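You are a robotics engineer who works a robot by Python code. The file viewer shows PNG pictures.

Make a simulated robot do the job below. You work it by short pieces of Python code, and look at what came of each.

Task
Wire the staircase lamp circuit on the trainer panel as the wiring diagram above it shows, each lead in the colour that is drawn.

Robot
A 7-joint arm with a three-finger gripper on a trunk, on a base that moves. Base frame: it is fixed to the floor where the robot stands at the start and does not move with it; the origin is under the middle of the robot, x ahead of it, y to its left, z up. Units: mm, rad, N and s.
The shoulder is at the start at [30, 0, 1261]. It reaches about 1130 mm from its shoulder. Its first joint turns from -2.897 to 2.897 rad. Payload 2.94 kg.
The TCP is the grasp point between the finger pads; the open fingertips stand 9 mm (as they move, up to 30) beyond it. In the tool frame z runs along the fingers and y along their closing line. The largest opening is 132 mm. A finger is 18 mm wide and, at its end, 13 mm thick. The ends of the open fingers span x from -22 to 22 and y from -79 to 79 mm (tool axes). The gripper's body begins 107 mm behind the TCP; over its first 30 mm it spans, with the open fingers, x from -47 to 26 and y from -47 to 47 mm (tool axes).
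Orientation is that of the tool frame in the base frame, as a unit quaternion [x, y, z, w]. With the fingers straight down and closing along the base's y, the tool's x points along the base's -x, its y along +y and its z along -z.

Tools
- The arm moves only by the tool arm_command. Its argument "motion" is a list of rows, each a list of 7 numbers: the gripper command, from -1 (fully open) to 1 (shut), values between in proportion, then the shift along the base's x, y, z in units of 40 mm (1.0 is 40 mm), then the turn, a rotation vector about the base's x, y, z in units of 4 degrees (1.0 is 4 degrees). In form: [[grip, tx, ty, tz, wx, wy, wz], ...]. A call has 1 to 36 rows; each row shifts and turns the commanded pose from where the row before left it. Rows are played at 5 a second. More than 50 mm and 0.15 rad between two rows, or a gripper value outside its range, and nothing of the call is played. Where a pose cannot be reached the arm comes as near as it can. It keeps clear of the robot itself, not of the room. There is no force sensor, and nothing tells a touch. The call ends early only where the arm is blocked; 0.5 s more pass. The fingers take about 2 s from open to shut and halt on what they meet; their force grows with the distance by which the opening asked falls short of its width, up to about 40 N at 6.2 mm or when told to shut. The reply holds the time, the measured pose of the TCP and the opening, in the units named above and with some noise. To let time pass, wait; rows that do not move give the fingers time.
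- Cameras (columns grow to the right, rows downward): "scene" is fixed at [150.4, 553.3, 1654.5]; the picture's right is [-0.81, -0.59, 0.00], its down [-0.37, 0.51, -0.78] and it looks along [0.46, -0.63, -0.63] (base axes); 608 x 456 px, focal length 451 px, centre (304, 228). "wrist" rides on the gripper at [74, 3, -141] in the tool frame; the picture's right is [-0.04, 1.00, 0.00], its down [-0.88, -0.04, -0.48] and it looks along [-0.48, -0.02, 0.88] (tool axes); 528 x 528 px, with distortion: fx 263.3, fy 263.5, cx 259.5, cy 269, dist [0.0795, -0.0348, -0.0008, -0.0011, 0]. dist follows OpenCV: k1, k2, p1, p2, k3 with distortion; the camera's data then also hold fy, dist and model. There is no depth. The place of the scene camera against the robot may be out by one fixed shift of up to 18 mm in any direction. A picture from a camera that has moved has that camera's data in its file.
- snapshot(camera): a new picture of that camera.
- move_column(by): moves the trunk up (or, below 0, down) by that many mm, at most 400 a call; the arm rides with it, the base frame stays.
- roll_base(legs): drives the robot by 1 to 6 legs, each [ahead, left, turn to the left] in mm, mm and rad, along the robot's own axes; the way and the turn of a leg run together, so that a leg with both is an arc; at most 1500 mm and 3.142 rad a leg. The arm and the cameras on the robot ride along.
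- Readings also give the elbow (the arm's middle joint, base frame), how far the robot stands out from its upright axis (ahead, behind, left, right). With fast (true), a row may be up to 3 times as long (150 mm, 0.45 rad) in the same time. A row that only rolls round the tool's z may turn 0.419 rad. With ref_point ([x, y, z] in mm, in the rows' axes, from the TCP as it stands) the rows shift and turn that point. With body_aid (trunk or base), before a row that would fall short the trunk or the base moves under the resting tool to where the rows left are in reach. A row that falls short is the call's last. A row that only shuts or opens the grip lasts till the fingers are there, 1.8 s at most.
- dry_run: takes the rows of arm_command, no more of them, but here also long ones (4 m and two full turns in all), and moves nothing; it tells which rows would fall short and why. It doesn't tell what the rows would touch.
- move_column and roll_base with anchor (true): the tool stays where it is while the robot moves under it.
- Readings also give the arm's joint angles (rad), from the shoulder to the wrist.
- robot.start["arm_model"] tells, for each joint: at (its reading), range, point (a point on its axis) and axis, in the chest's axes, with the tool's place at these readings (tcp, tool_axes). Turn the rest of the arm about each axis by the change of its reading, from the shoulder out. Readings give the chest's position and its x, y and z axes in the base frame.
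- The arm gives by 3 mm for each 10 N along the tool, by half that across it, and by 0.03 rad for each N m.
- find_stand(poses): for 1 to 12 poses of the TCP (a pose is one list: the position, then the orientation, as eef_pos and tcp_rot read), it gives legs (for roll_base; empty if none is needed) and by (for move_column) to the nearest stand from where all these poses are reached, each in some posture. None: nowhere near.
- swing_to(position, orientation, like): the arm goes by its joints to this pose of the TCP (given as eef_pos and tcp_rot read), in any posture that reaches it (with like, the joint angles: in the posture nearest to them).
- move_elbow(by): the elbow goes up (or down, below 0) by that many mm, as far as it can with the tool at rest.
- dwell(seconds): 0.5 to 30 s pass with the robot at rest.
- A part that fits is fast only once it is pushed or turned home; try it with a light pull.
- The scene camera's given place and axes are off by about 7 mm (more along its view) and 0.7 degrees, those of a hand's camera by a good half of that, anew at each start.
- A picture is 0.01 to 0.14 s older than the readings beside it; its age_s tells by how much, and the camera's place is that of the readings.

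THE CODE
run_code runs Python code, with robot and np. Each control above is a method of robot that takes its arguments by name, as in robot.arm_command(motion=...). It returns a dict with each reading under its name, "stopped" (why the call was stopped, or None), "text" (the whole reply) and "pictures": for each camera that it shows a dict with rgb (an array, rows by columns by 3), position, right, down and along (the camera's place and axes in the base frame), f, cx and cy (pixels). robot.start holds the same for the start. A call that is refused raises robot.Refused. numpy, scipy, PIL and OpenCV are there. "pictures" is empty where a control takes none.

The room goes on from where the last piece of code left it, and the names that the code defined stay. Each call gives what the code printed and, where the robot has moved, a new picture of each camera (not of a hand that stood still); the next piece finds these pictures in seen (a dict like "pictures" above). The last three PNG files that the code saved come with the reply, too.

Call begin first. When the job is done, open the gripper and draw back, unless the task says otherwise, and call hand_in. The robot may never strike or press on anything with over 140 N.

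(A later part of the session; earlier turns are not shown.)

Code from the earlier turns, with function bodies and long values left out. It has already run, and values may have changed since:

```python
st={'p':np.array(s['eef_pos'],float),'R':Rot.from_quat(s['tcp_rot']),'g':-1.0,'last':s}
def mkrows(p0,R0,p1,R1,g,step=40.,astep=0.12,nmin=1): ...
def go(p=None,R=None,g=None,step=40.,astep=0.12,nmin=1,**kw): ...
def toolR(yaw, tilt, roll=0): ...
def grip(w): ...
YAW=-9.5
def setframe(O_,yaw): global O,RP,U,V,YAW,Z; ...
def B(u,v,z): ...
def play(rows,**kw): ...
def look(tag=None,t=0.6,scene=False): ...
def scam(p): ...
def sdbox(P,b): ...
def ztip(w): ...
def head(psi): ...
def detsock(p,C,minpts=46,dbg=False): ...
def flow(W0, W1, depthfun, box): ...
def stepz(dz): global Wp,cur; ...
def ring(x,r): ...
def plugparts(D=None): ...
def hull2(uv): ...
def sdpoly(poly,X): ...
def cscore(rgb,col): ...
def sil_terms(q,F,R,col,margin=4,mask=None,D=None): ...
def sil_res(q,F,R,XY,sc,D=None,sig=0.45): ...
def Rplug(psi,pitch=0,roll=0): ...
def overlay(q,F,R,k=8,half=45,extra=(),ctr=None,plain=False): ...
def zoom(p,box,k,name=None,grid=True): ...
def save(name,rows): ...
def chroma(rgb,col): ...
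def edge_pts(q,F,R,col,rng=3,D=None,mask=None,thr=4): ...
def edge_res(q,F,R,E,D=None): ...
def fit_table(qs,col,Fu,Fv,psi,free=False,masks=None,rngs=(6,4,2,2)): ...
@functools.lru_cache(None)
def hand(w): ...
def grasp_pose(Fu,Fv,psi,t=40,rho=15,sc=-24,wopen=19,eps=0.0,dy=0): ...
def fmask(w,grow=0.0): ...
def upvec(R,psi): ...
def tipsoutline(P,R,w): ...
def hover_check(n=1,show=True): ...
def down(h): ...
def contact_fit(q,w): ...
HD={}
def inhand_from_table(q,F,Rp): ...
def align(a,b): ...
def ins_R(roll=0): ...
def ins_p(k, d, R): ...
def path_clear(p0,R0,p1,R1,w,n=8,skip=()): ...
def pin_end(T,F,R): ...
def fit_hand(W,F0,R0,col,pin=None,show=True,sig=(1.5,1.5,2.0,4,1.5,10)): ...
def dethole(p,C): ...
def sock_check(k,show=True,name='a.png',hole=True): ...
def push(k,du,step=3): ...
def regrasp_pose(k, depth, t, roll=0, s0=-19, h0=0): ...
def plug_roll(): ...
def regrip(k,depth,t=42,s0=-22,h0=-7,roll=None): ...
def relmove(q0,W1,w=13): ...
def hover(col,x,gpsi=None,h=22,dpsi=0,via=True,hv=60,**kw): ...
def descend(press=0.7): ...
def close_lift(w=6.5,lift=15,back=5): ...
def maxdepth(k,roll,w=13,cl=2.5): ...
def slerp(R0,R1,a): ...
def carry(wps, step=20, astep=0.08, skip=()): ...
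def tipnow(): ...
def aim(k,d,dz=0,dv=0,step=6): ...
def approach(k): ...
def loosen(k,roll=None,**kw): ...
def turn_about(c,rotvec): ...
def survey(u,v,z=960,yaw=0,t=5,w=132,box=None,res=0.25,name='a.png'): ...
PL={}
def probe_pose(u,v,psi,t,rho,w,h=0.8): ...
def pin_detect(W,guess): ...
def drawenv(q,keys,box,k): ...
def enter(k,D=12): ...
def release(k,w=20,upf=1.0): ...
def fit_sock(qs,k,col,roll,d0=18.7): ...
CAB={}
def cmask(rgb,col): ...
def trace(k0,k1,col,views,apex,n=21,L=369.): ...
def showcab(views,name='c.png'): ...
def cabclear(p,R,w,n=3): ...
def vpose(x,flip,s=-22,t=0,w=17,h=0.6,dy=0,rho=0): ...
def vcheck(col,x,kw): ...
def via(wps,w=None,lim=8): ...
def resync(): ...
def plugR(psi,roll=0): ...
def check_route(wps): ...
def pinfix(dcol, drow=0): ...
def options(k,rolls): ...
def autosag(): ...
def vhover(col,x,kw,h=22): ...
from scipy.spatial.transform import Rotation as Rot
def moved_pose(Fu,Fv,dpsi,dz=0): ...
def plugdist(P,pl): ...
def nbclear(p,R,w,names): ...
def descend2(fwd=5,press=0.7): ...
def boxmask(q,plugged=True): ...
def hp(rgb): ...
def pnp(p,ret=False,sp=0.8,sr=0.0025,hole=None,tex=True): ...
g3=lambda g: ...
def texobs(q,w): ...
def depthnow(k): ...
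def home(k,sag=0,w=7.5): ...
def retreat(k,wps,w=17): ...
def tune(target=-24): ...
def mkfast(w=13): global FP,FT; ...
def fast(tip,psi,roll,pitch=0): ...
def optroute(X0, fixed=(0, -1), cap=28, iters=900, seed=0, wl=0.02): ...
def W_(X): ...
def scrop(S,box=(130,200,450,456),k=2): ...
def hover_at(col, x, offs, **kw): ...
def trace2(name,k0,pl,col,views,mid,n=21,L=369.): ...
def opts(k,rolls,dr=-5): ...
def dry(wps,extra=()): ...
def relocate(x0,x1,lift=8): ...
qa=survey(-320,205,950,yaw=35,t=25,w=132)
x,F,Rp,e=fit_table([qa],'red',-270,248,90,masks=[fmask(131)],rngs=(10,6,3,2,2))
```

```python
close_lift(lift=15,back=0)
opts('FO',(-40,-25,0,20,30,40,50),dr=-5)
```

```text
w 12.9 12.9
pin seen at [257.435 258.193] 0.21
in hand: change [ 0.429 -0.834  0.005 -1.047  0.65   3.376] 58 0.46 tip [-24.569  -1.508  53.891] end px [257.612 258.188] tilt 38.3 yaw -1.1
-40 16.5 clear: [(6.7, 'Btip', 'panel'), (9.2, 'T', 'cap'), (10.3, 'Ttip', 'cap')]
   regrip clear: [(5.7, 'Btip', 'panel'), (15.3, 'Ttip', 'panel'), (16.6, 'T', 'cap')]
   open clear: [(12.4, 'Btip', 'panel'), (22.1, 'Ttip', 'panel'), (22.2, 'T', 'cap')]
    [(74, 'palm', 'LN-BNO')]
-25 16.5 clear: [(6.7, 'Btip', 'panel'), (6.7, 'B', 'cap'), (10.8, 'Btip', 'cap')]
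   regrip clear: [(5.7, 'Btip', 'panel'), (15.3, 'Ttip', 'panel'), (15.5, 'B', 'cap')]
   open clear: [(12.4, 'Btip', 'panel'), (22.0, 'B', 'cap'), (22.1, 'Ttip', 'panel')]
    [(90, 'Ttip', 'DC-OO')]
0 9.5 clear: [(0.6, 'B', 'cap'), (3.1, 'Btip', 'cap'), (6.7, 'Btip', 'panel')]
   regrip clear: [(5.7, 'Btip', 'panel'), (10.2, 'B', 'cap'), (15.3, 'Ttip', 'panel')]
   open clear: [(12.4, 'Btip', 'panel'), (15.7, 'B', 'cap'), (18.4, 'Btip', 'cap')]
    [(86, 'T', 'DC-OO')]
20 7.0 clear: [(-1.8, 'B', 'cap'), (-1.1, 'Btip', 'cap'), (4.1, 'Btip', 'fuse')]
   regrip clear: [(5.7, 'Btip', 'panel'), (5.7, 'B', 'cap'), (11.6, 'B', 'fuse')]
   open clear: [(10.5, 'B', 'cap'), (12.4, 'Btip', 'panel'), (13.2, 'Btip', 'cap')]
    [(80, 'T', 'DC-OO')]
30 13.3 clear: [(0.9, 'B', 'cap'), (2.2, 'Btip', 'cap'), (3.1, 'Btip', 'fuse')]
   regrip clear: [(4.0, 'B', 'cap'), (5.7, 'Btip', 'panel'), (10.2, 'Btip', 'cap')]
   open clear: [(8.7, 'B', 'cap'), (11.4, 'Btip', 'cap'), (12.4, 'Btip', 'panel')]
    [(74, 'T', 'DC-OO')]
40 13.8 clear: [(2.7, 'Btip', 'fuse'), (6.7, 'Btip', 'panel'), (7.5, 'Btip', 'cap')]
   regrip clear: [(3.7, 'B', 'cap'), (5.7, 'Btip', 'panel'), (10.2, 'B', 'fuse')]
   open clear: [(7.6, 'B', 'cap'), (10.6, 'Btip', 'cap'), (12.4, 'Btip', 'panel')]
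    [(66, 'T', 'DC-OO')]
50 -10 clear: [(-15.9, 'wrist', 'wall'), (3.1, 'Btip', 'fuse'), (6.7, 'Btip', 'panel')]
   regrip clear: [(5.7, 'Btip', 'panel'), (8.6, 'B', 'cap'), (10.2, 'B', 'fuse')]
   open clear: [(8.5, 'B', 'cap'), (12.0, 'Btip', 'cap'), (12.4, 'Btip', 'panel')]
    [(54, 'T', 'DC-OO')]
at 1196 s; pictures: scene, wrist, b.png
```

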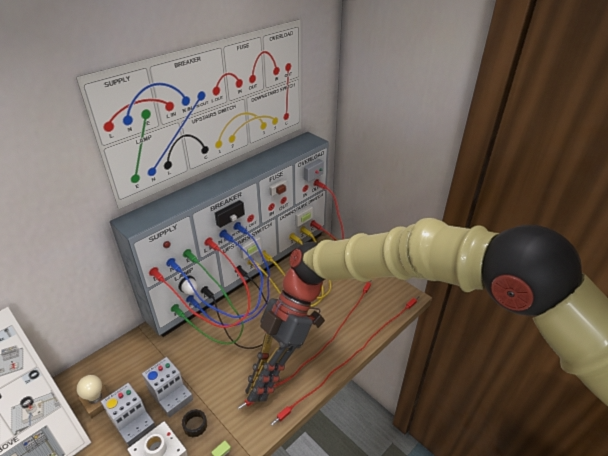

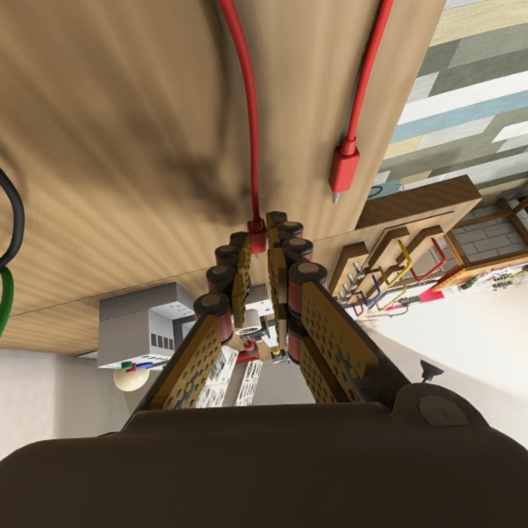

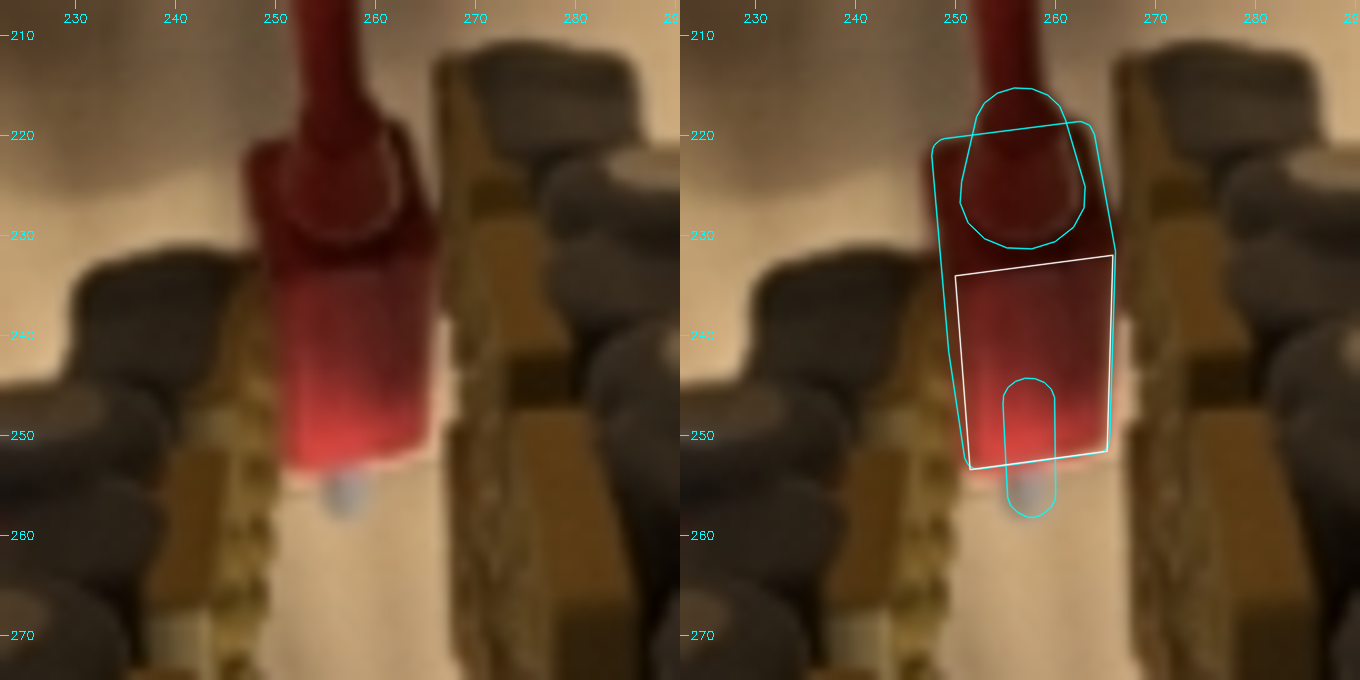

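```python
wps=[((-272,255,870),plugR(80,8)),((-272,190,955),plugR(62,2)),((-240,95,1025),plugR(42,-8)),((-180,5,1050),plugR(24,-20)),((-110,-75,1035),plugR(8,-34)),((-55,-104,1010),plugR(1,-40)),((-28,-105.2,1005.8),ins_R(-40))]
check_route(wps)
for tip,R in wps: print(round(np.linalg.norm(B(*tip)-R.apply(HD['ax'])*56-B(-232,-161,807))),end=' ')
carry(wps[:4],step=18); S1=look(scene=True)['S']
carry(wps[4:],step=12)
HD['k']='FO'; sock_check('FO')
save('c.png',[[scrop(S1)]])
```

```text
(-272, 255, 870) 11.4 (42, 'palm', 'SL-BLI')
(-272, 190, 955) 62.9 (74, 'palm', 'SN-BNI')
(-240, 95, 1025) 147.1 (107, 'Ttip', 'SN-BNI')
(-180, 5, 1050) 173.0 (139, 'Btip', 'SN-BNI')
(-110, -75, 1035) 109.8 (120, 'Btip', 'LN-BNO')
(-55, -104, 1010) 58.8 (94, 'Atip', 'DC-OO')
(-28, -105.2, 1005.8) 39.6 (93, 'Ttip', 'DC-OO')
370 342 313 282 250 243 254 path [11.4, 62.9, 147.1, 173.0]
[0.229, -0.241, 0.482, 1.648, 0.12, 0.524, -0.703] 12.9
path [109.8, 58.8, 39.6]
[0.117, 0.119, 0.621, 1.197, -0.983, 0.689, 0.41] 12.9
OI,FO,tex62(0.08) | tip-socket [-26.    -1.81   2.28] axis [-0.4  0. ] tip off [ 2.  -1.8  2.3] w 12.9
at 1206 s; pictures: scene, wrist, a.png, c.png
```

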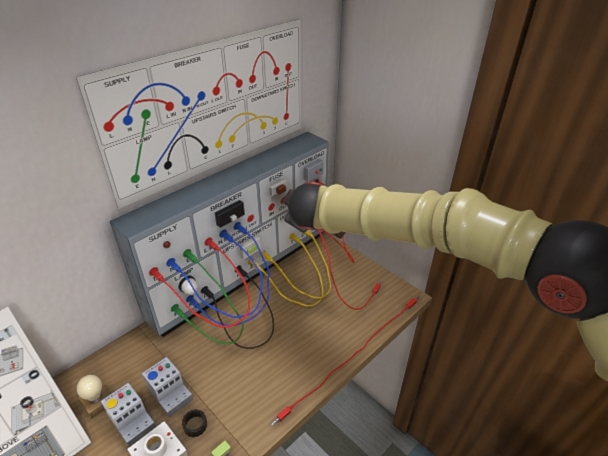

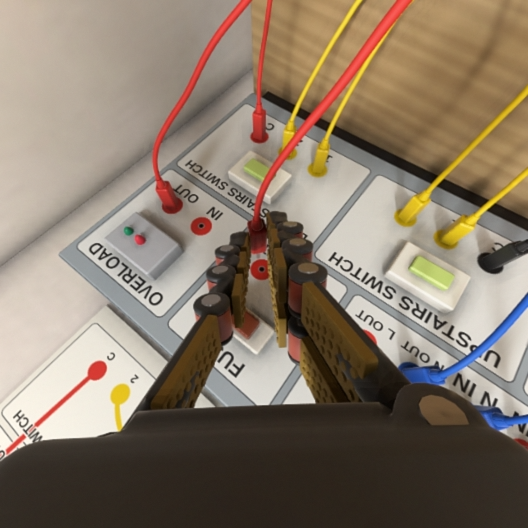

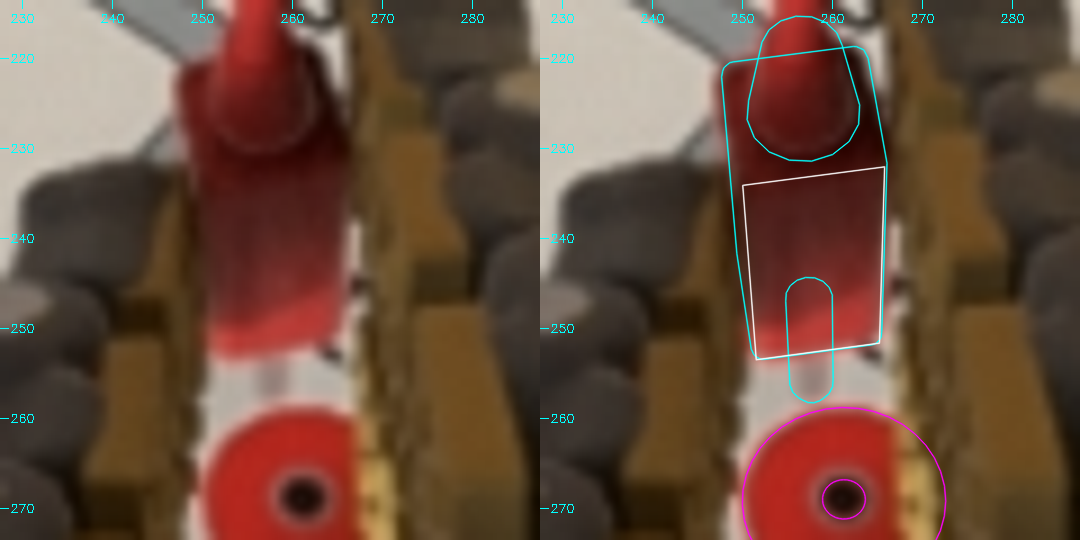

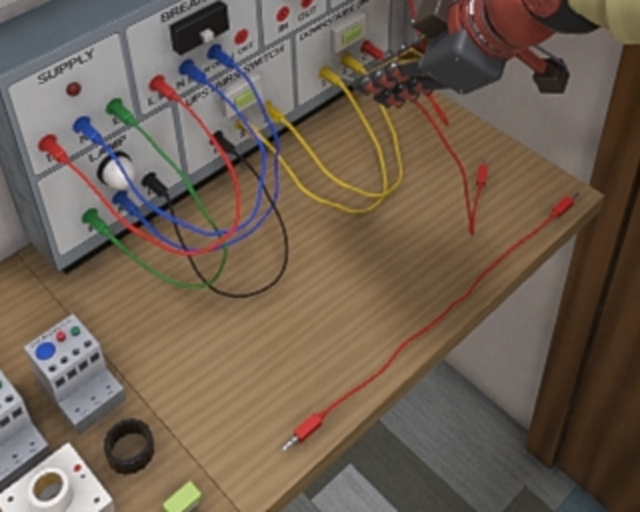

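```python
approach('FO')
```

```text
OI,FO,tex68(0.07) | tip-socket [-11.97   0.28   0.41] axis [-0.4 -0. ] tip off [ 3.  -1.5  2.7] w 12.9
OI,FO,tex70(0.08) | tip-socket [-8.19  0.39 -0.24] axis [-0.4 -0. ] tip off [ 2.8 -1.2  2.4] w 12.9
OI,tex69(0.05) | tip-socket [-2.89 -0.27  0.09] axis [-0.3  0. ] tip off [ 3.  -1.4  2.5] w 12.9
at 1211 s; pictures: scene, wrist, a.png
```

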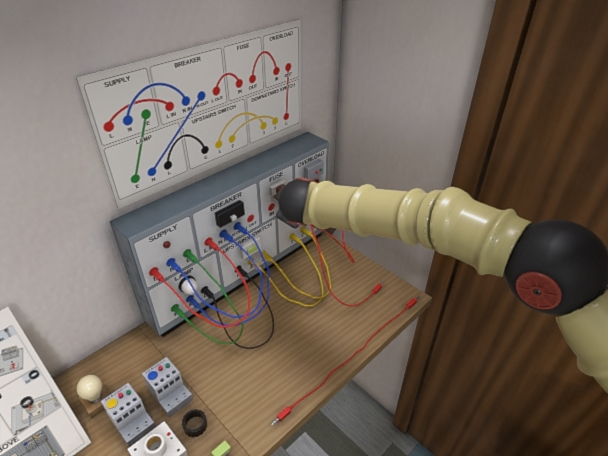

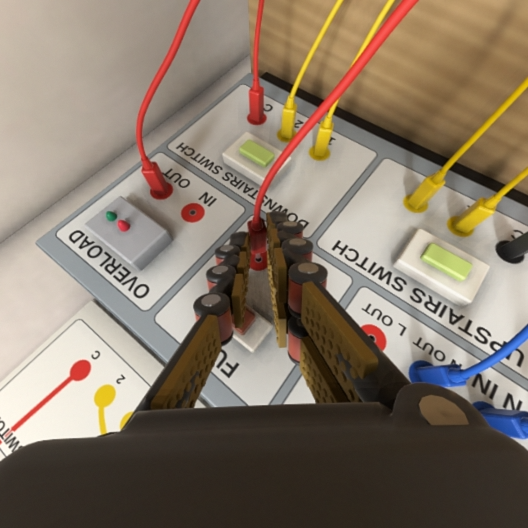

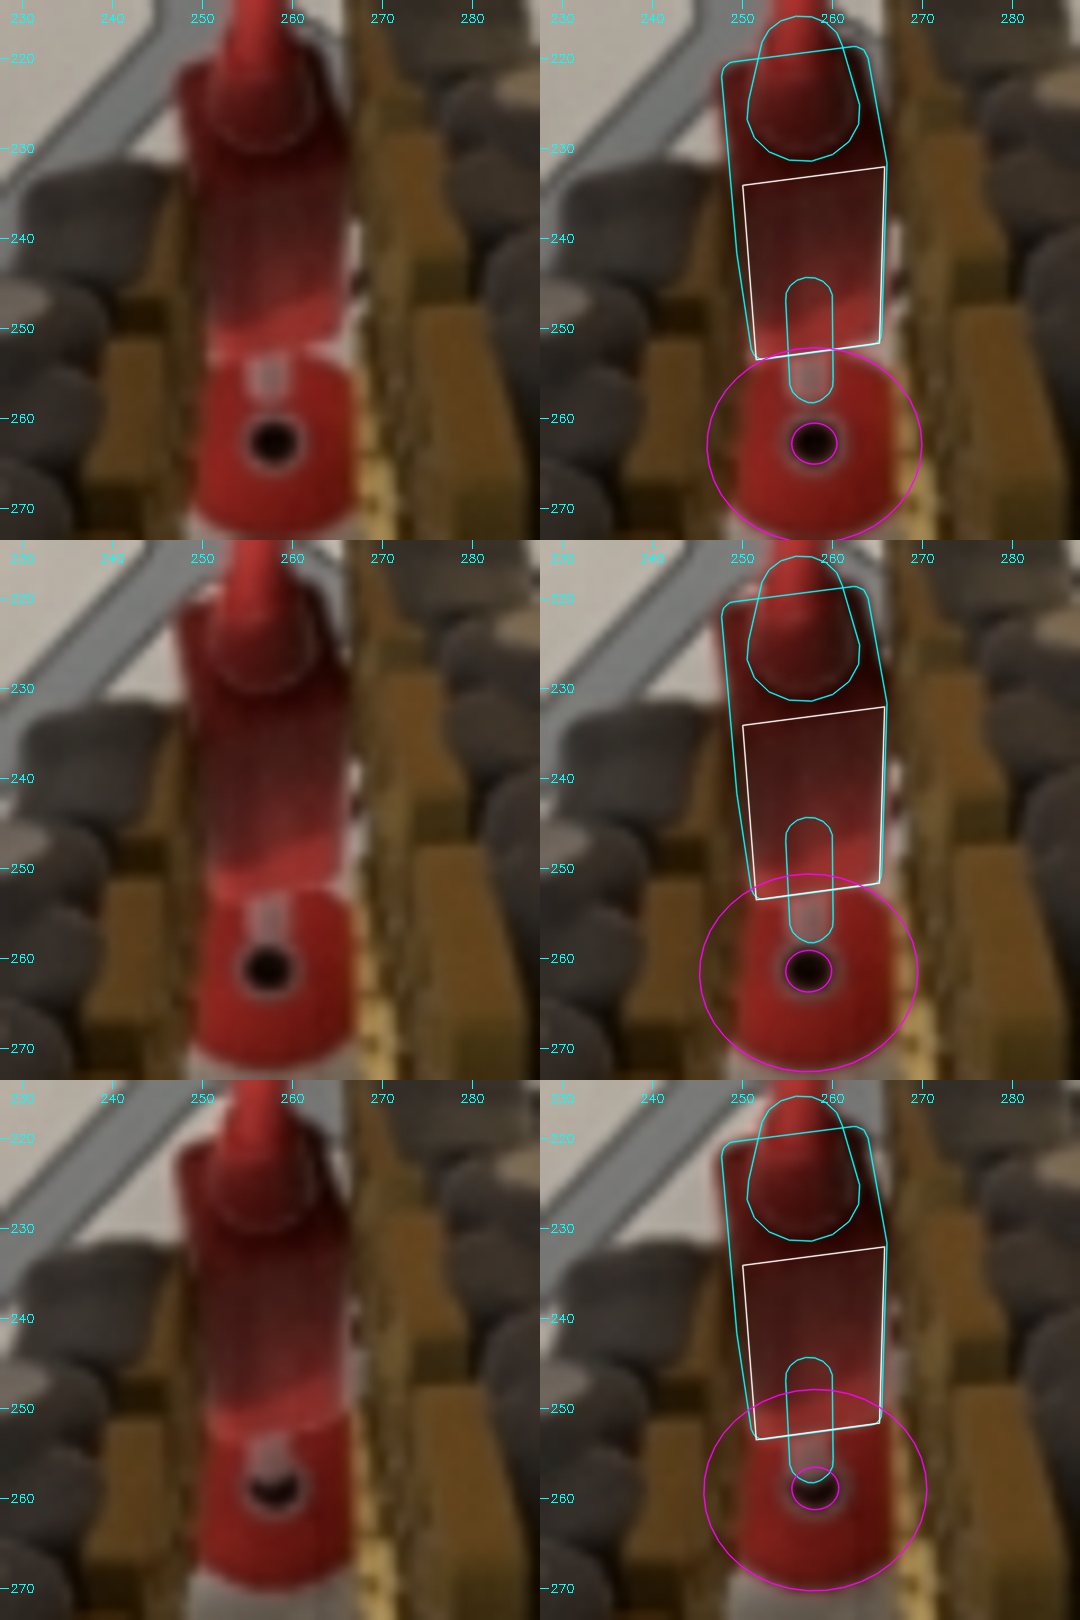

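```python
pinfix(-0.15,0.0); ok=enter('FO',12); print(ok,HD['e'],plug_roll())
if HD['e'][0]>10.3: loosen('FO',roll=-45)
```

```text
OI,tex74(0.05) | tip-socket [ 0.19  0.08 -0.89] axis [-0.3  0.1] tip off [ 2.1 -1.3  1.6] w 12.9
OI,tex77(0.06) | tip-socket [ 4.06  0.03 -0.31] axis [-0.4  0. ] tip off [ 2.5 -1.4  2.2] w 12.9
tex84(0.05) | tip-socket [ 6.2  -0.16 -0.21] axis [-0.5 -0.1] tip off [ 1.2 -1.6  2.3] w 12.9
OI,tex83(0.06) | tip-socket [10.16 -0.11 -0.2 ] axis [-0.5  0. ] tip off [ 1.6 -1.5  2.3] w 12.9
BLO,OI,tex83(0.06) | tip-socket [12.05 -0.12 -0.18] axis [-0.5 -0.2] tip off [ 1.7 -1.5  2.4] w 12.9
True [12.05  -0.121 -0.183] -46.694634797360145
OI,tex80(0.06) | tip-socket [11.78  0.26  0.06] axis [-0.4  0. ] tip off [ 2.7 -1.2  2.6] w 18.3
roll -45 clear: [(5.7, 'Btip', 'panel'), (15.3, 'Ttip', 'panel'), (16.6, 'T', 'cap'), (19.6, 'B', 'panel')]
OI,tex75(0.06) | tip-socket [11.63 -0.49  0.01] axis [0.1 0.1] tip off [ 2.3 -1.6  2.6] w 18.3
at 1222 s; pictures: scene, wrist, b.png, a.png
```

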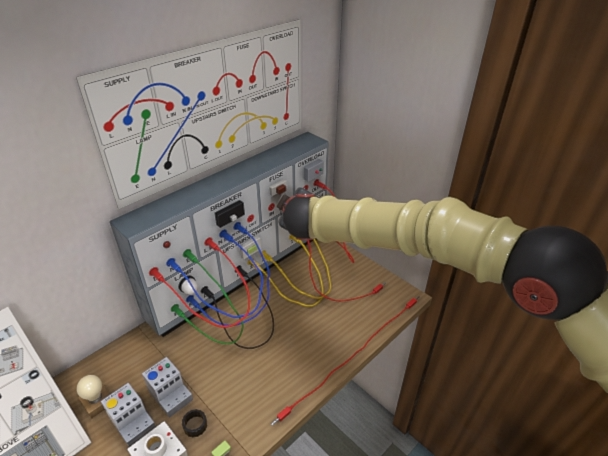

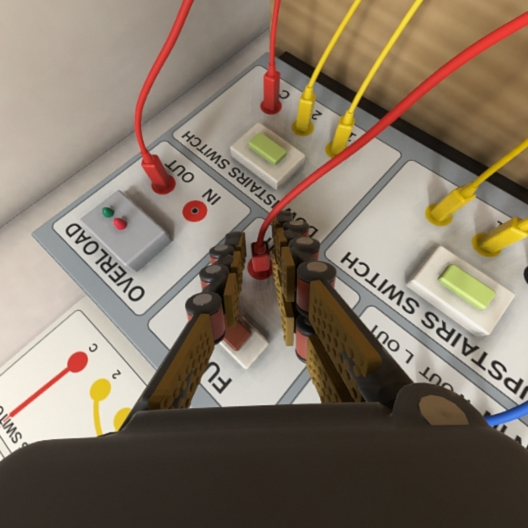

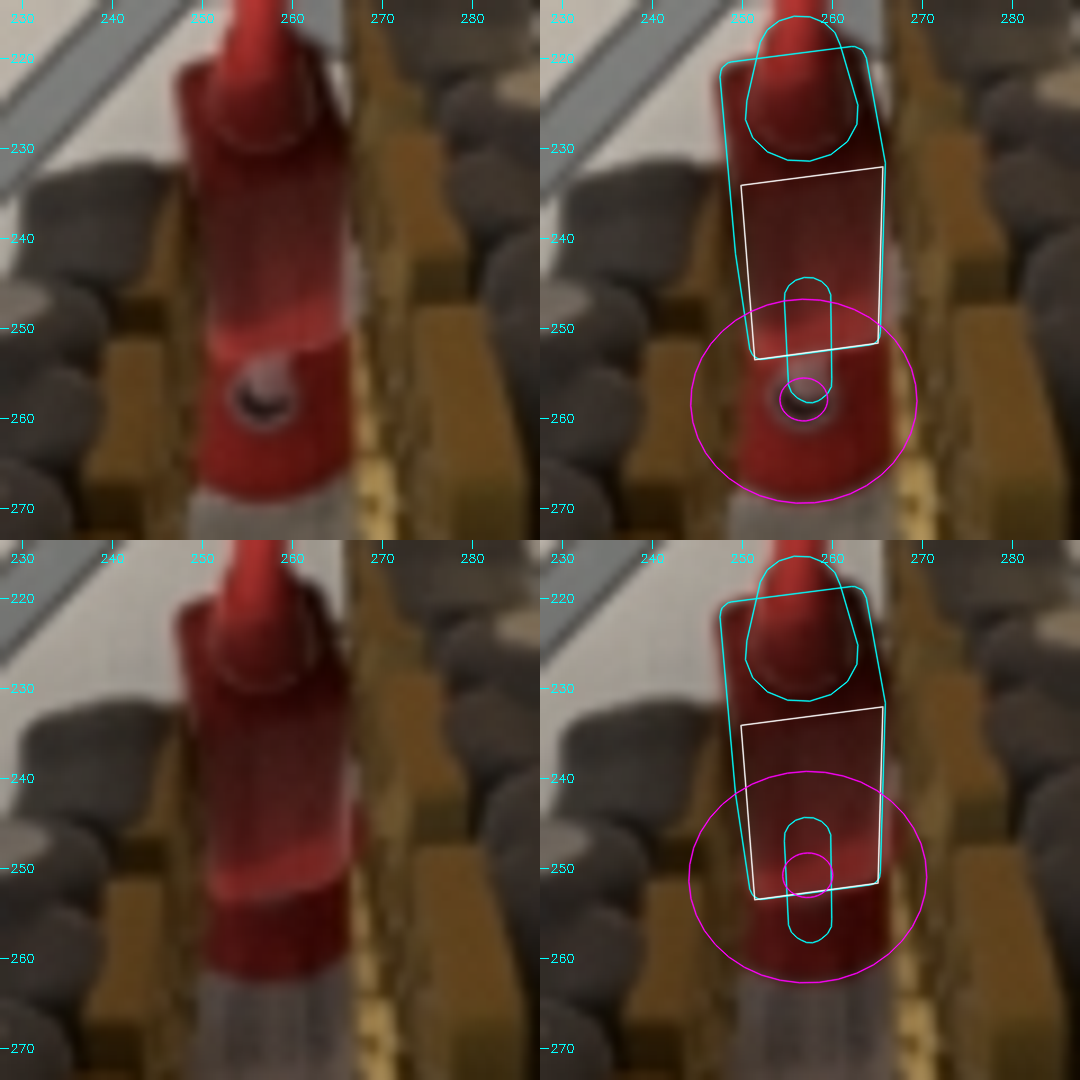

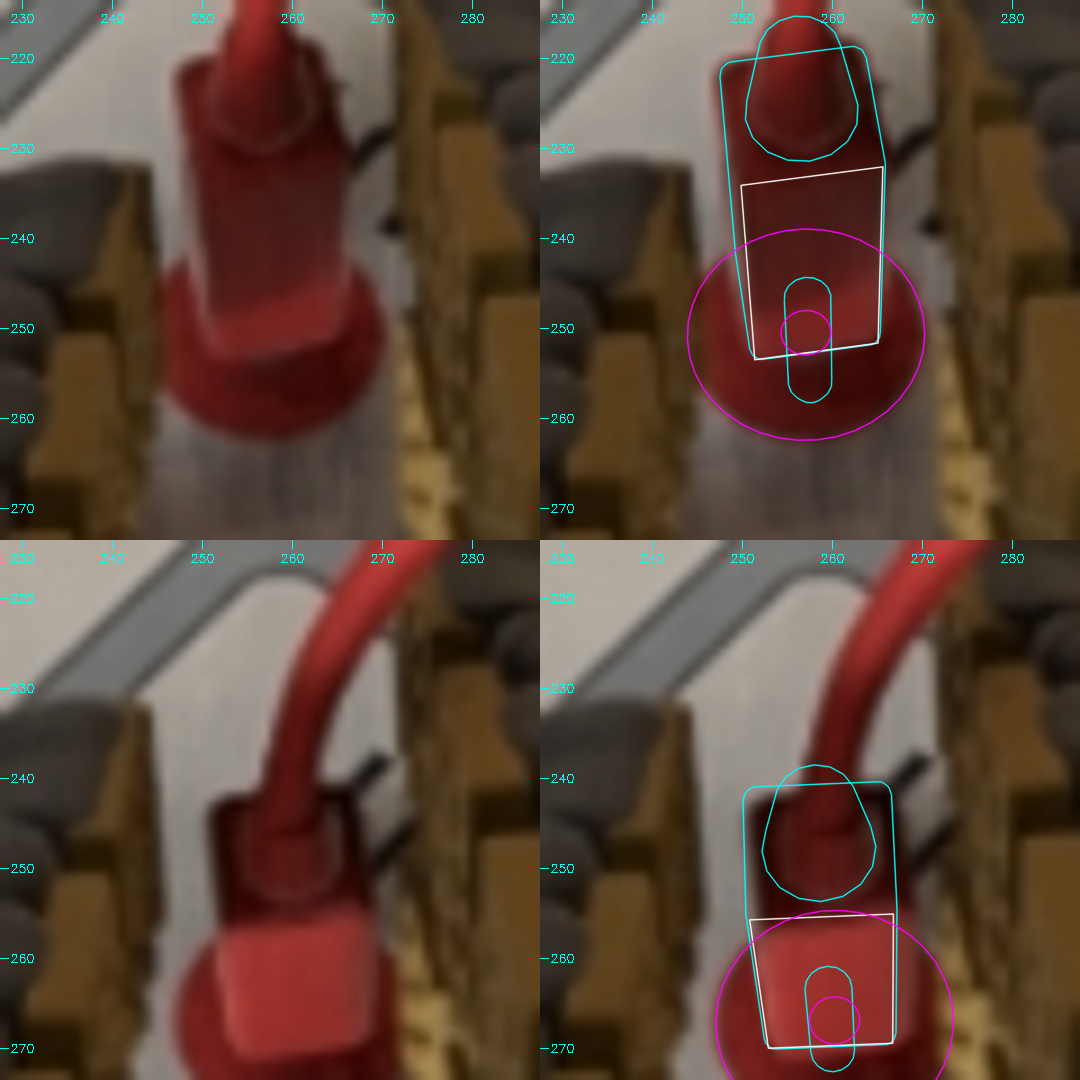

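```python
print(home('FO',sag=0.3))
```

```text
OI,tex73(0.06) | tip-socket [11.14  0.14 -0.75] axis [ 0.2 -0.2] tip off [ 1.8 -1.5  1.9] w 11.9
OI,tex77(0.06) | tip-socket [17.7  -0.06 -0.69] axis [-0.3 -0.6] tip off [-3.6 -1.7  1.9] w 11.9
push log (asked, moved) [(3.0, 1.3), (6.0, 4.3), (8.0, 6.2), (10.0, 6.5), (12.0, 6.6)] depth 11.2 -> 17.7 pull moved -0.07 after -0.07 ['OI', 'tex73(0.06)']
True
at 1235 s; pictures: scene, wrist, b.png
```

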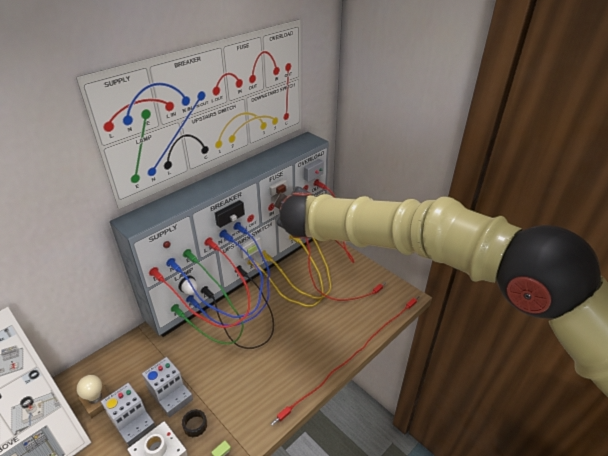

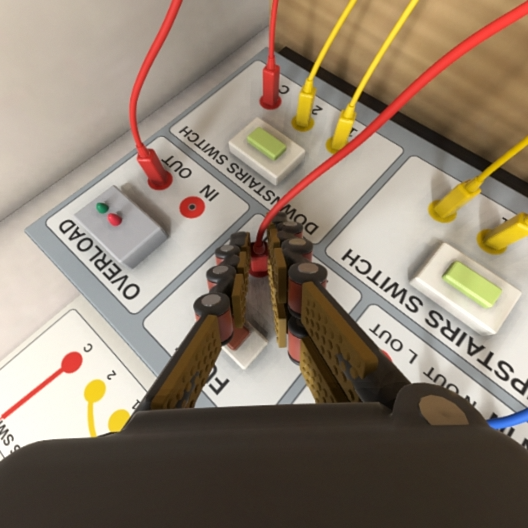

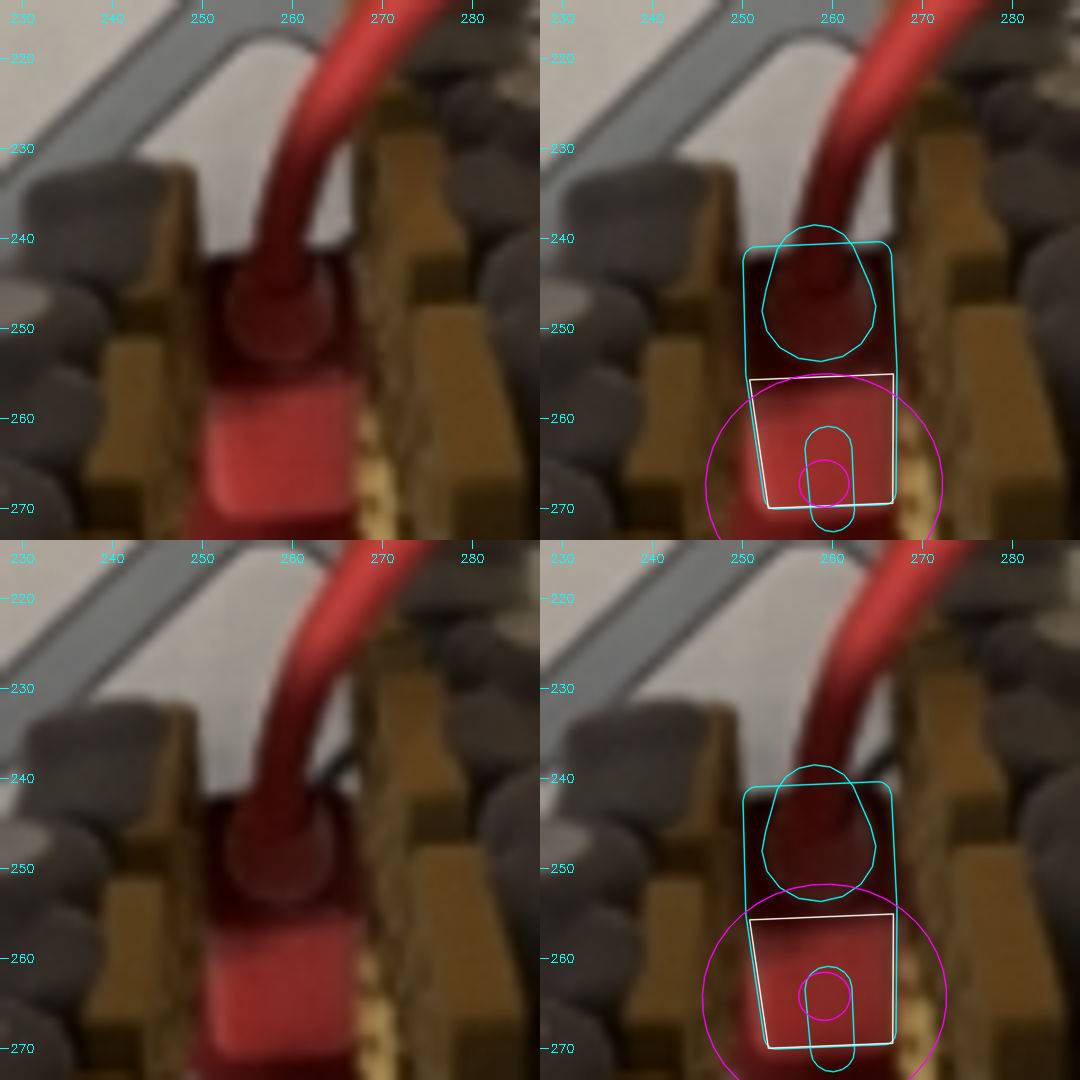

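```python
rows=retreat('FO',[(-14,9,8),(-45,28,28),(-100,45,45)],w=19)
grip(19); play(rows)
```

```text
(-14, 9, 8) 10.8 (77, 'B', 'LN-BNO')
(-45, 28, 28) 24.5 (83, 'B', 'LN-BNO')
(-100, 45, 45) 37.5 (88, 'B', 'LN-BNO')
at 1240 s; pictures: scene, wrist
```

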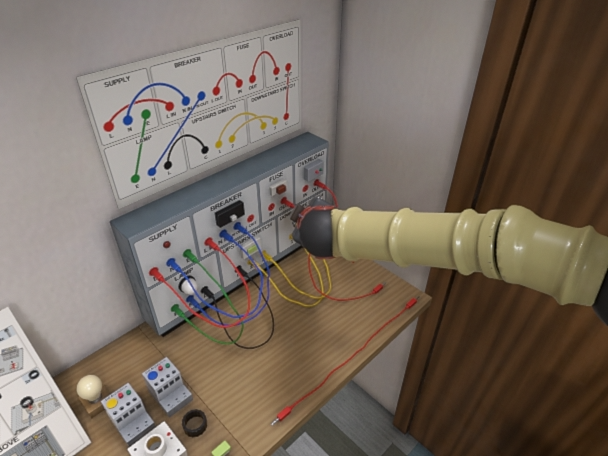

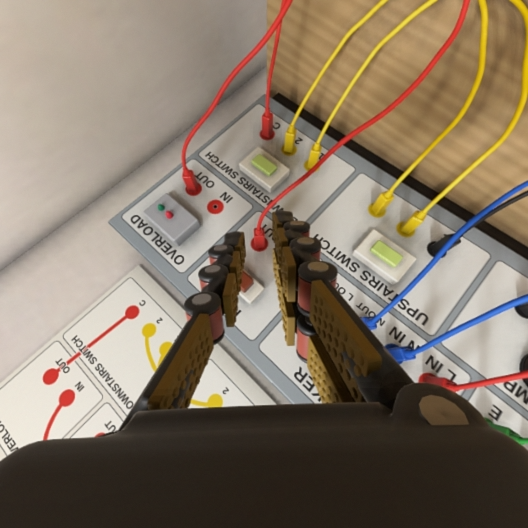

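```python
via([((-240,-60,1045),toolR(YAW,28,-15))],19)
qb=look(t=1.0,scene=True); qb,n=pnp(qb,True); print(n)
qa=survey(-280,-130,995,yaw=0,t=16,w=132,box=(-360,-130,-290,-20),res=0.3); Sa=scam(qa['S']); Sb=scam(qb['S'])
```

```text
via [88.6]
['FI']
[]
at 1245 s; pictures: scene, wrist, a.png
```

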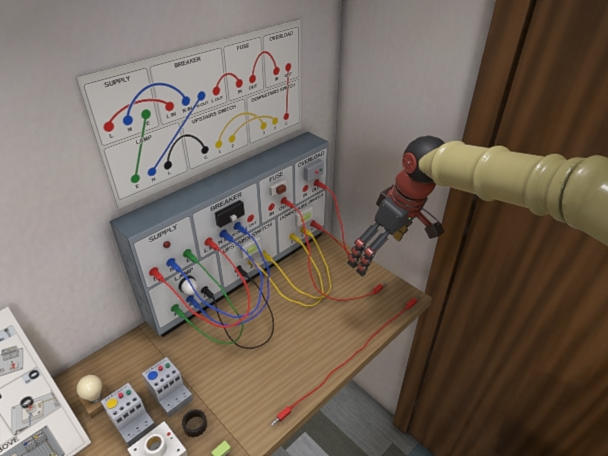

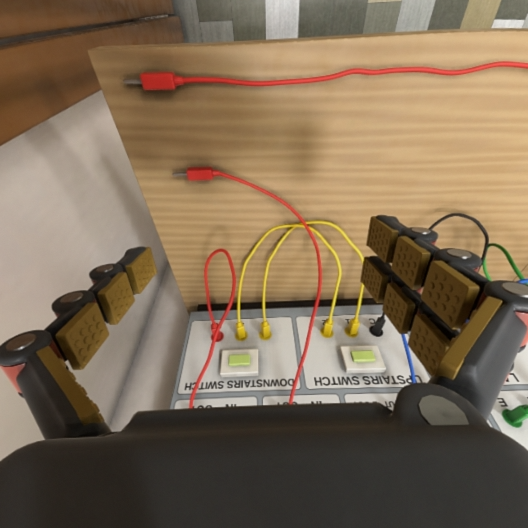

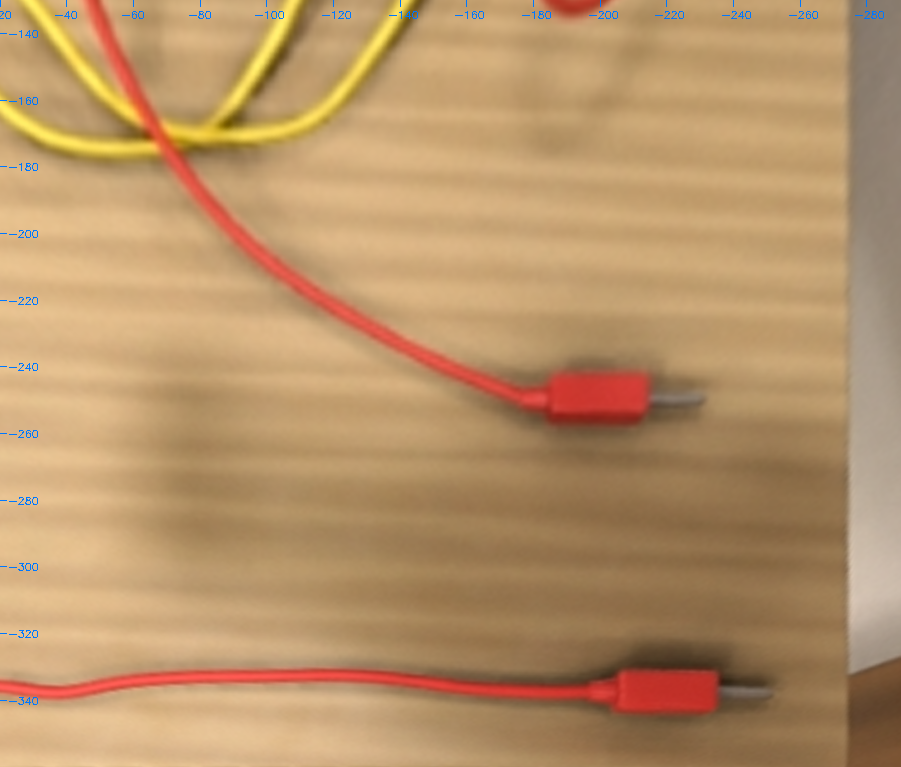

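```python
x,F,Rp,e=fit_table([qa],'red',-249.5,-213.5,-90,masks=[fmask(131)],rngs=(10,6,3,2,2)); print(x,e)
trace2('own','FO',x,'red',[qa,qb,Sb,Sa],(-160,-75,860)); CAB['own']=CAB['own'][:-3]
print(PL)
```

```text
[-247.79  -214.18   -90.523] (47, 0.12)
own [[-38, -105, 1006], [-71, -99, 989], [-97, -87, 966], [-120, -76, 938], [-135, -63, 907], [-151, -57, 873], [-171, -61, 842], [-194, -80, 820], [-215, -109, 809], [-233, -142, 807], [-247, -176, 807]]
{'b2L': array([-84.433, 214.133,  89.525]), 'y3L': array([-80.752, 282.159,  56.035]), 'g4L': (np.float64(-138.39823160830156), np.float64(239.74551699493813), np.float64(34.69063786918357)), 'y5L': (np.float64(-176.55591465005298), np.float64(276.9307063721079), np.float64(78.70458950681856)), 'r6L': (np.float64(-203.28085217839688), np.float64(253.15318369769702), np.float64(74.21680252950046)), 'b7L': (np.float64(-240.53831114394785), np.float64(279.33381967941403), np.float64(99.07129172291393)), 'r8L': (np.float64(-267.7750858894079), np.float64(246.9575590763793), np.float64(83.86459023434118)), 'k9L': (np.float64(-303.9407891030721), np.float64(282.626021723222), np.float64(70.9694055009562)), 'r10L': (np.float64(-329.3945125170392), np.float64(215.93199585769128), np.float64(89.26286473117045)), 'g4R': (np.float64(-154.50998826981876), np.float64(-211.4873922477971), np.float64(-89.98799300660497)), 'y5R': (np.float64(-160.44898886818063), np.float64(-235.12770001549134), np.float64(-42.140219547983605)), 'r6R': (np.float64(-216.04129035044713), np.float64(-211.62682818371053), np.float64(-91.83540872836367)), 'b7R': (np.float64(-240.83192688435477), np.float64(-192.4524244635429), np.float64(-89.56121388575876)), 'r8R': (np.float64(-220.42629001975223), np.float64(-197.25453989996322), np.float64(-71.71512158088204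)), 'k9R': (-300.3, -193.1, -90.1), 'r10R': (np.float64(-337.57895053730806), np.float64(-234.22595373564957), np.float64(-90.866959965965))}
at 1245 s; pictures: none, as the robot has not moved
```

```python
PL['r8R']=tuple(x)
for rho in (10,-10,0):
    pg,Rg,dep=grasp_pose(*x,t=38,rho=rho,wopen=19); print(rho,dep,cabclear(pg,Rg,19),nbclear(pg,Rg,19,['r10R']))
showcab([qa,qb,Sa])
```

```text
10 5.411332208487916 [(41, 'A', 'own'), (44, 'Atip', 'own'), (53, 'B', 'DC-OO')] [(56.3, 'T', 'r10R'), (59.0, 'Ttip', 'r10R'), (90.6, 'Btip', 'r10R'), (92.2, 'B', 'r10R')]
-10 -0.2311311741829547 [(23, 'B', 'DC-OO'), (33, 'palm', 'DC-OO'), (36, 'A', 'DC-OO')] [(64.1, 'Ttip', 'r10R'), (71.7, 'T', 'r10R'), (94.9, 'Atip', 'r10R'), (95.4, 'Btip', 'r10R')]
0 3.042624155035901 [(39, 'A', 'own'), (40, 'B', 'DC-OO'), (43, 'Atip', 'own')] [(61.2, 'Ttip', 'r10R'), (63.7, 'T', 'r10R'), (93.1, 'Btip', 'r10R'), (93.6, 'Atip', 'r10R')]
at 1245 s; pictures: c.png
```

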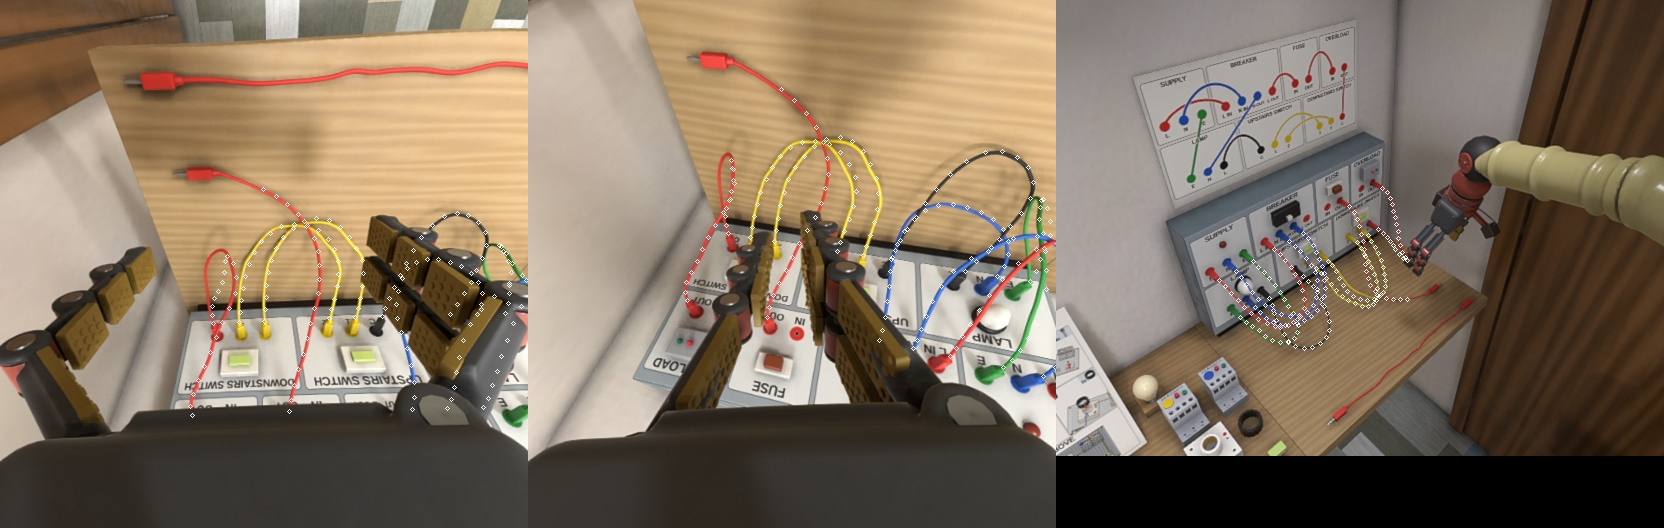

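```python
grip(19); hover_at('red',x,[(70,20,-20),(16,0,0)],t=38,rho=10,sc=-24,wopen=19)
```

```text
(70, 20, -20) 68.9 (78, 'Btip', 'DC-OO')
(16, 0, 0) 15.8 (50, 'A', 'own')
[0.222, 0.052, 0.833, 1.323, -0.85, 0.93, 2.114]
sockets [] fit [-247.534 -216.943  -90.344] (61, 0.15) to go (fwd,left,up) [  0.128  -4.706 -17.699] rot [-0.431 -0.08   0.31 ] off [ 4.492 -2.684  2.491] depth 5.4
at 1252 s; pictures: scene, wrist, a.png
```

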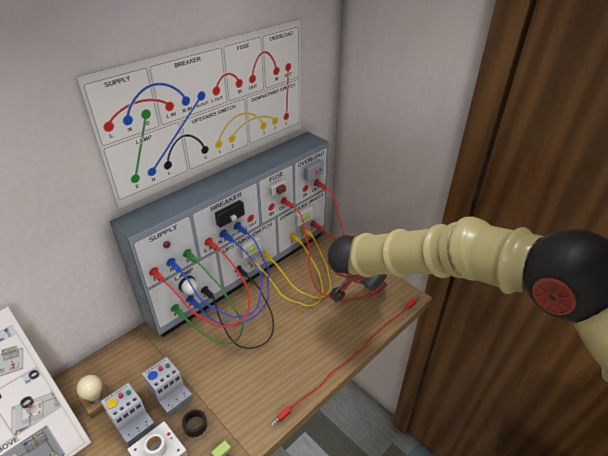

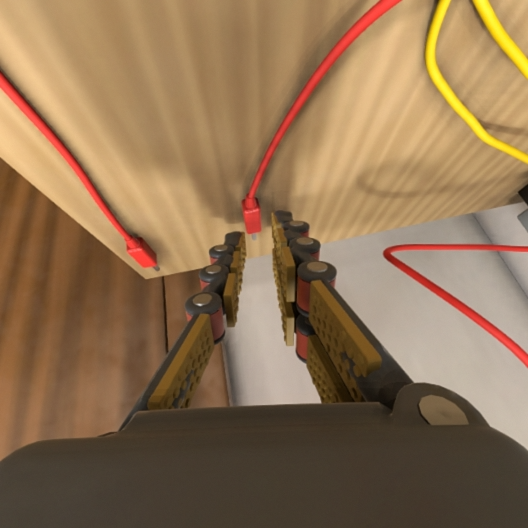

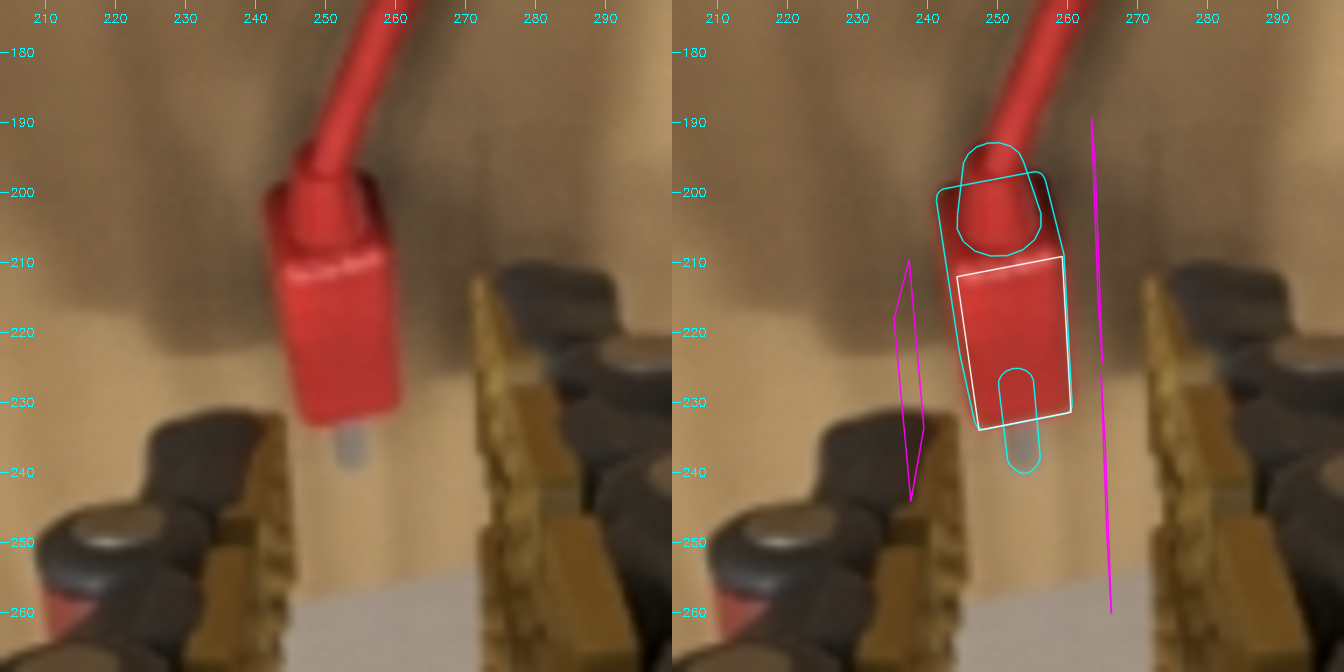

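```python
descend()
```

```text
sockets [] fit [-246.828 -216.051  -89.904] (55, 0.2) to go (fwd,left,up) [ 0.857 -0.004 -8.779] rot [-0.092  0.135  0.702] off [ 4.811 -0.981  3.258] depth 5.4
sockets [] fit [-247.3   -215.282  -89.743] (57, 0.24) to go (fwd,left,up) [ 0.085  0.331 -0.656] rot [0.007 0.167 0.915] off [ 3.753 -0.565  4.152] depth 5.4
low was 0.6 fit [-247.377 -214.065  -89.65 ] (57, 0.25) sc -22.8 thumb corner above axis 0.8
w 18.4
at 1254 s; pictures: scene, wrist, a.png
```

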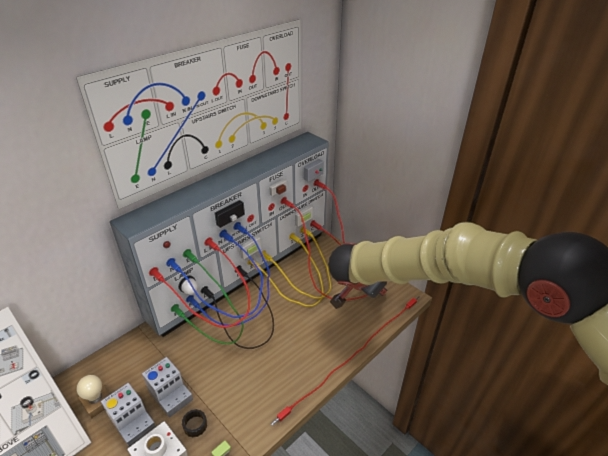

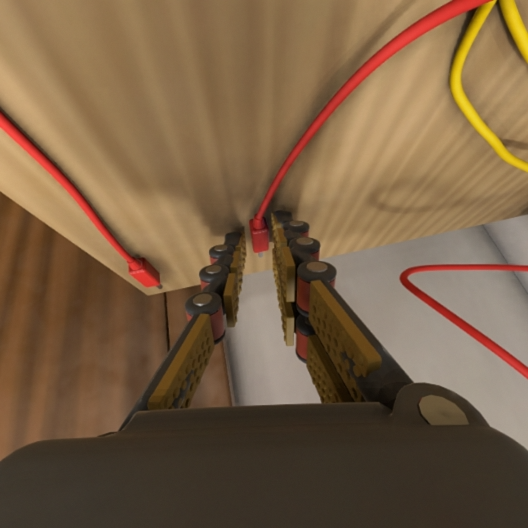

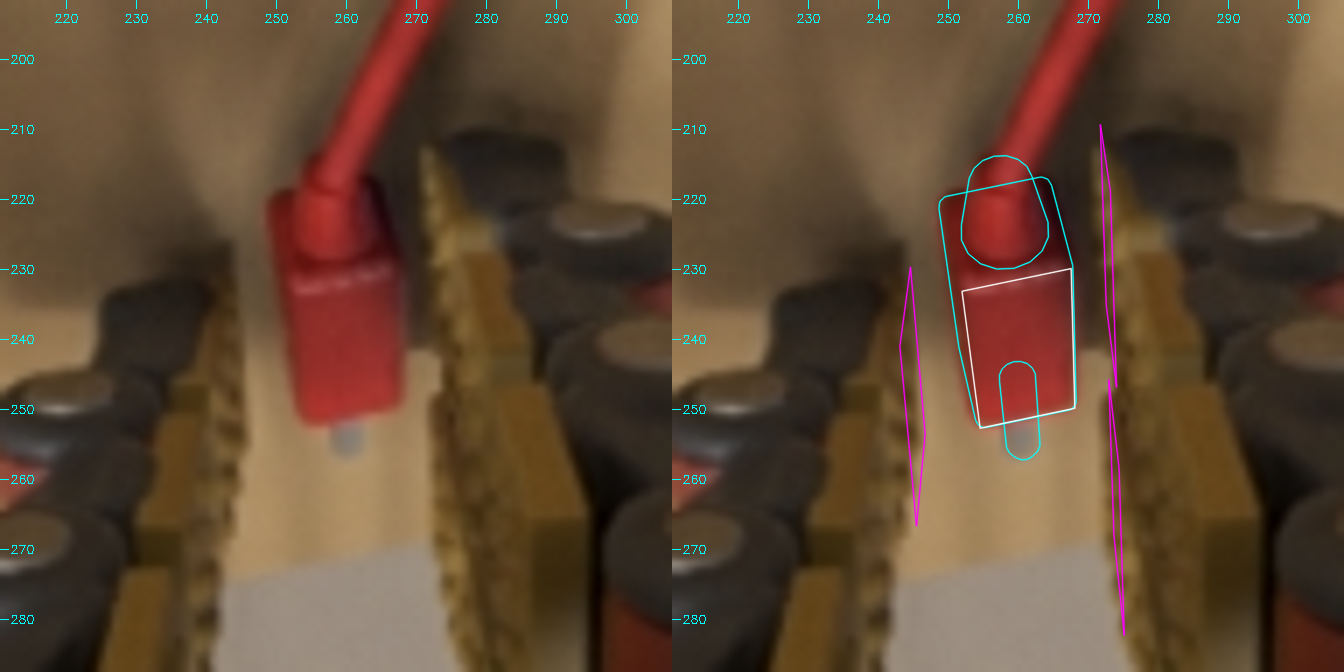

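```python
close_lift(lift=15,back=0); CAB.pop('own',None)
```

```text
w 12.8 12.8
pin seen at [258.373 255.709] 0.23
in hand: change [-0.335 -0.66  -0.358  0.398  3.088  3.456] 58 0.39 tip [-22.241  -0.749  53.781] end px [258.363 255.757] tilt 41.3 yaw -0.2
at 1258 s; pictures: scene, wrist, b.png
```

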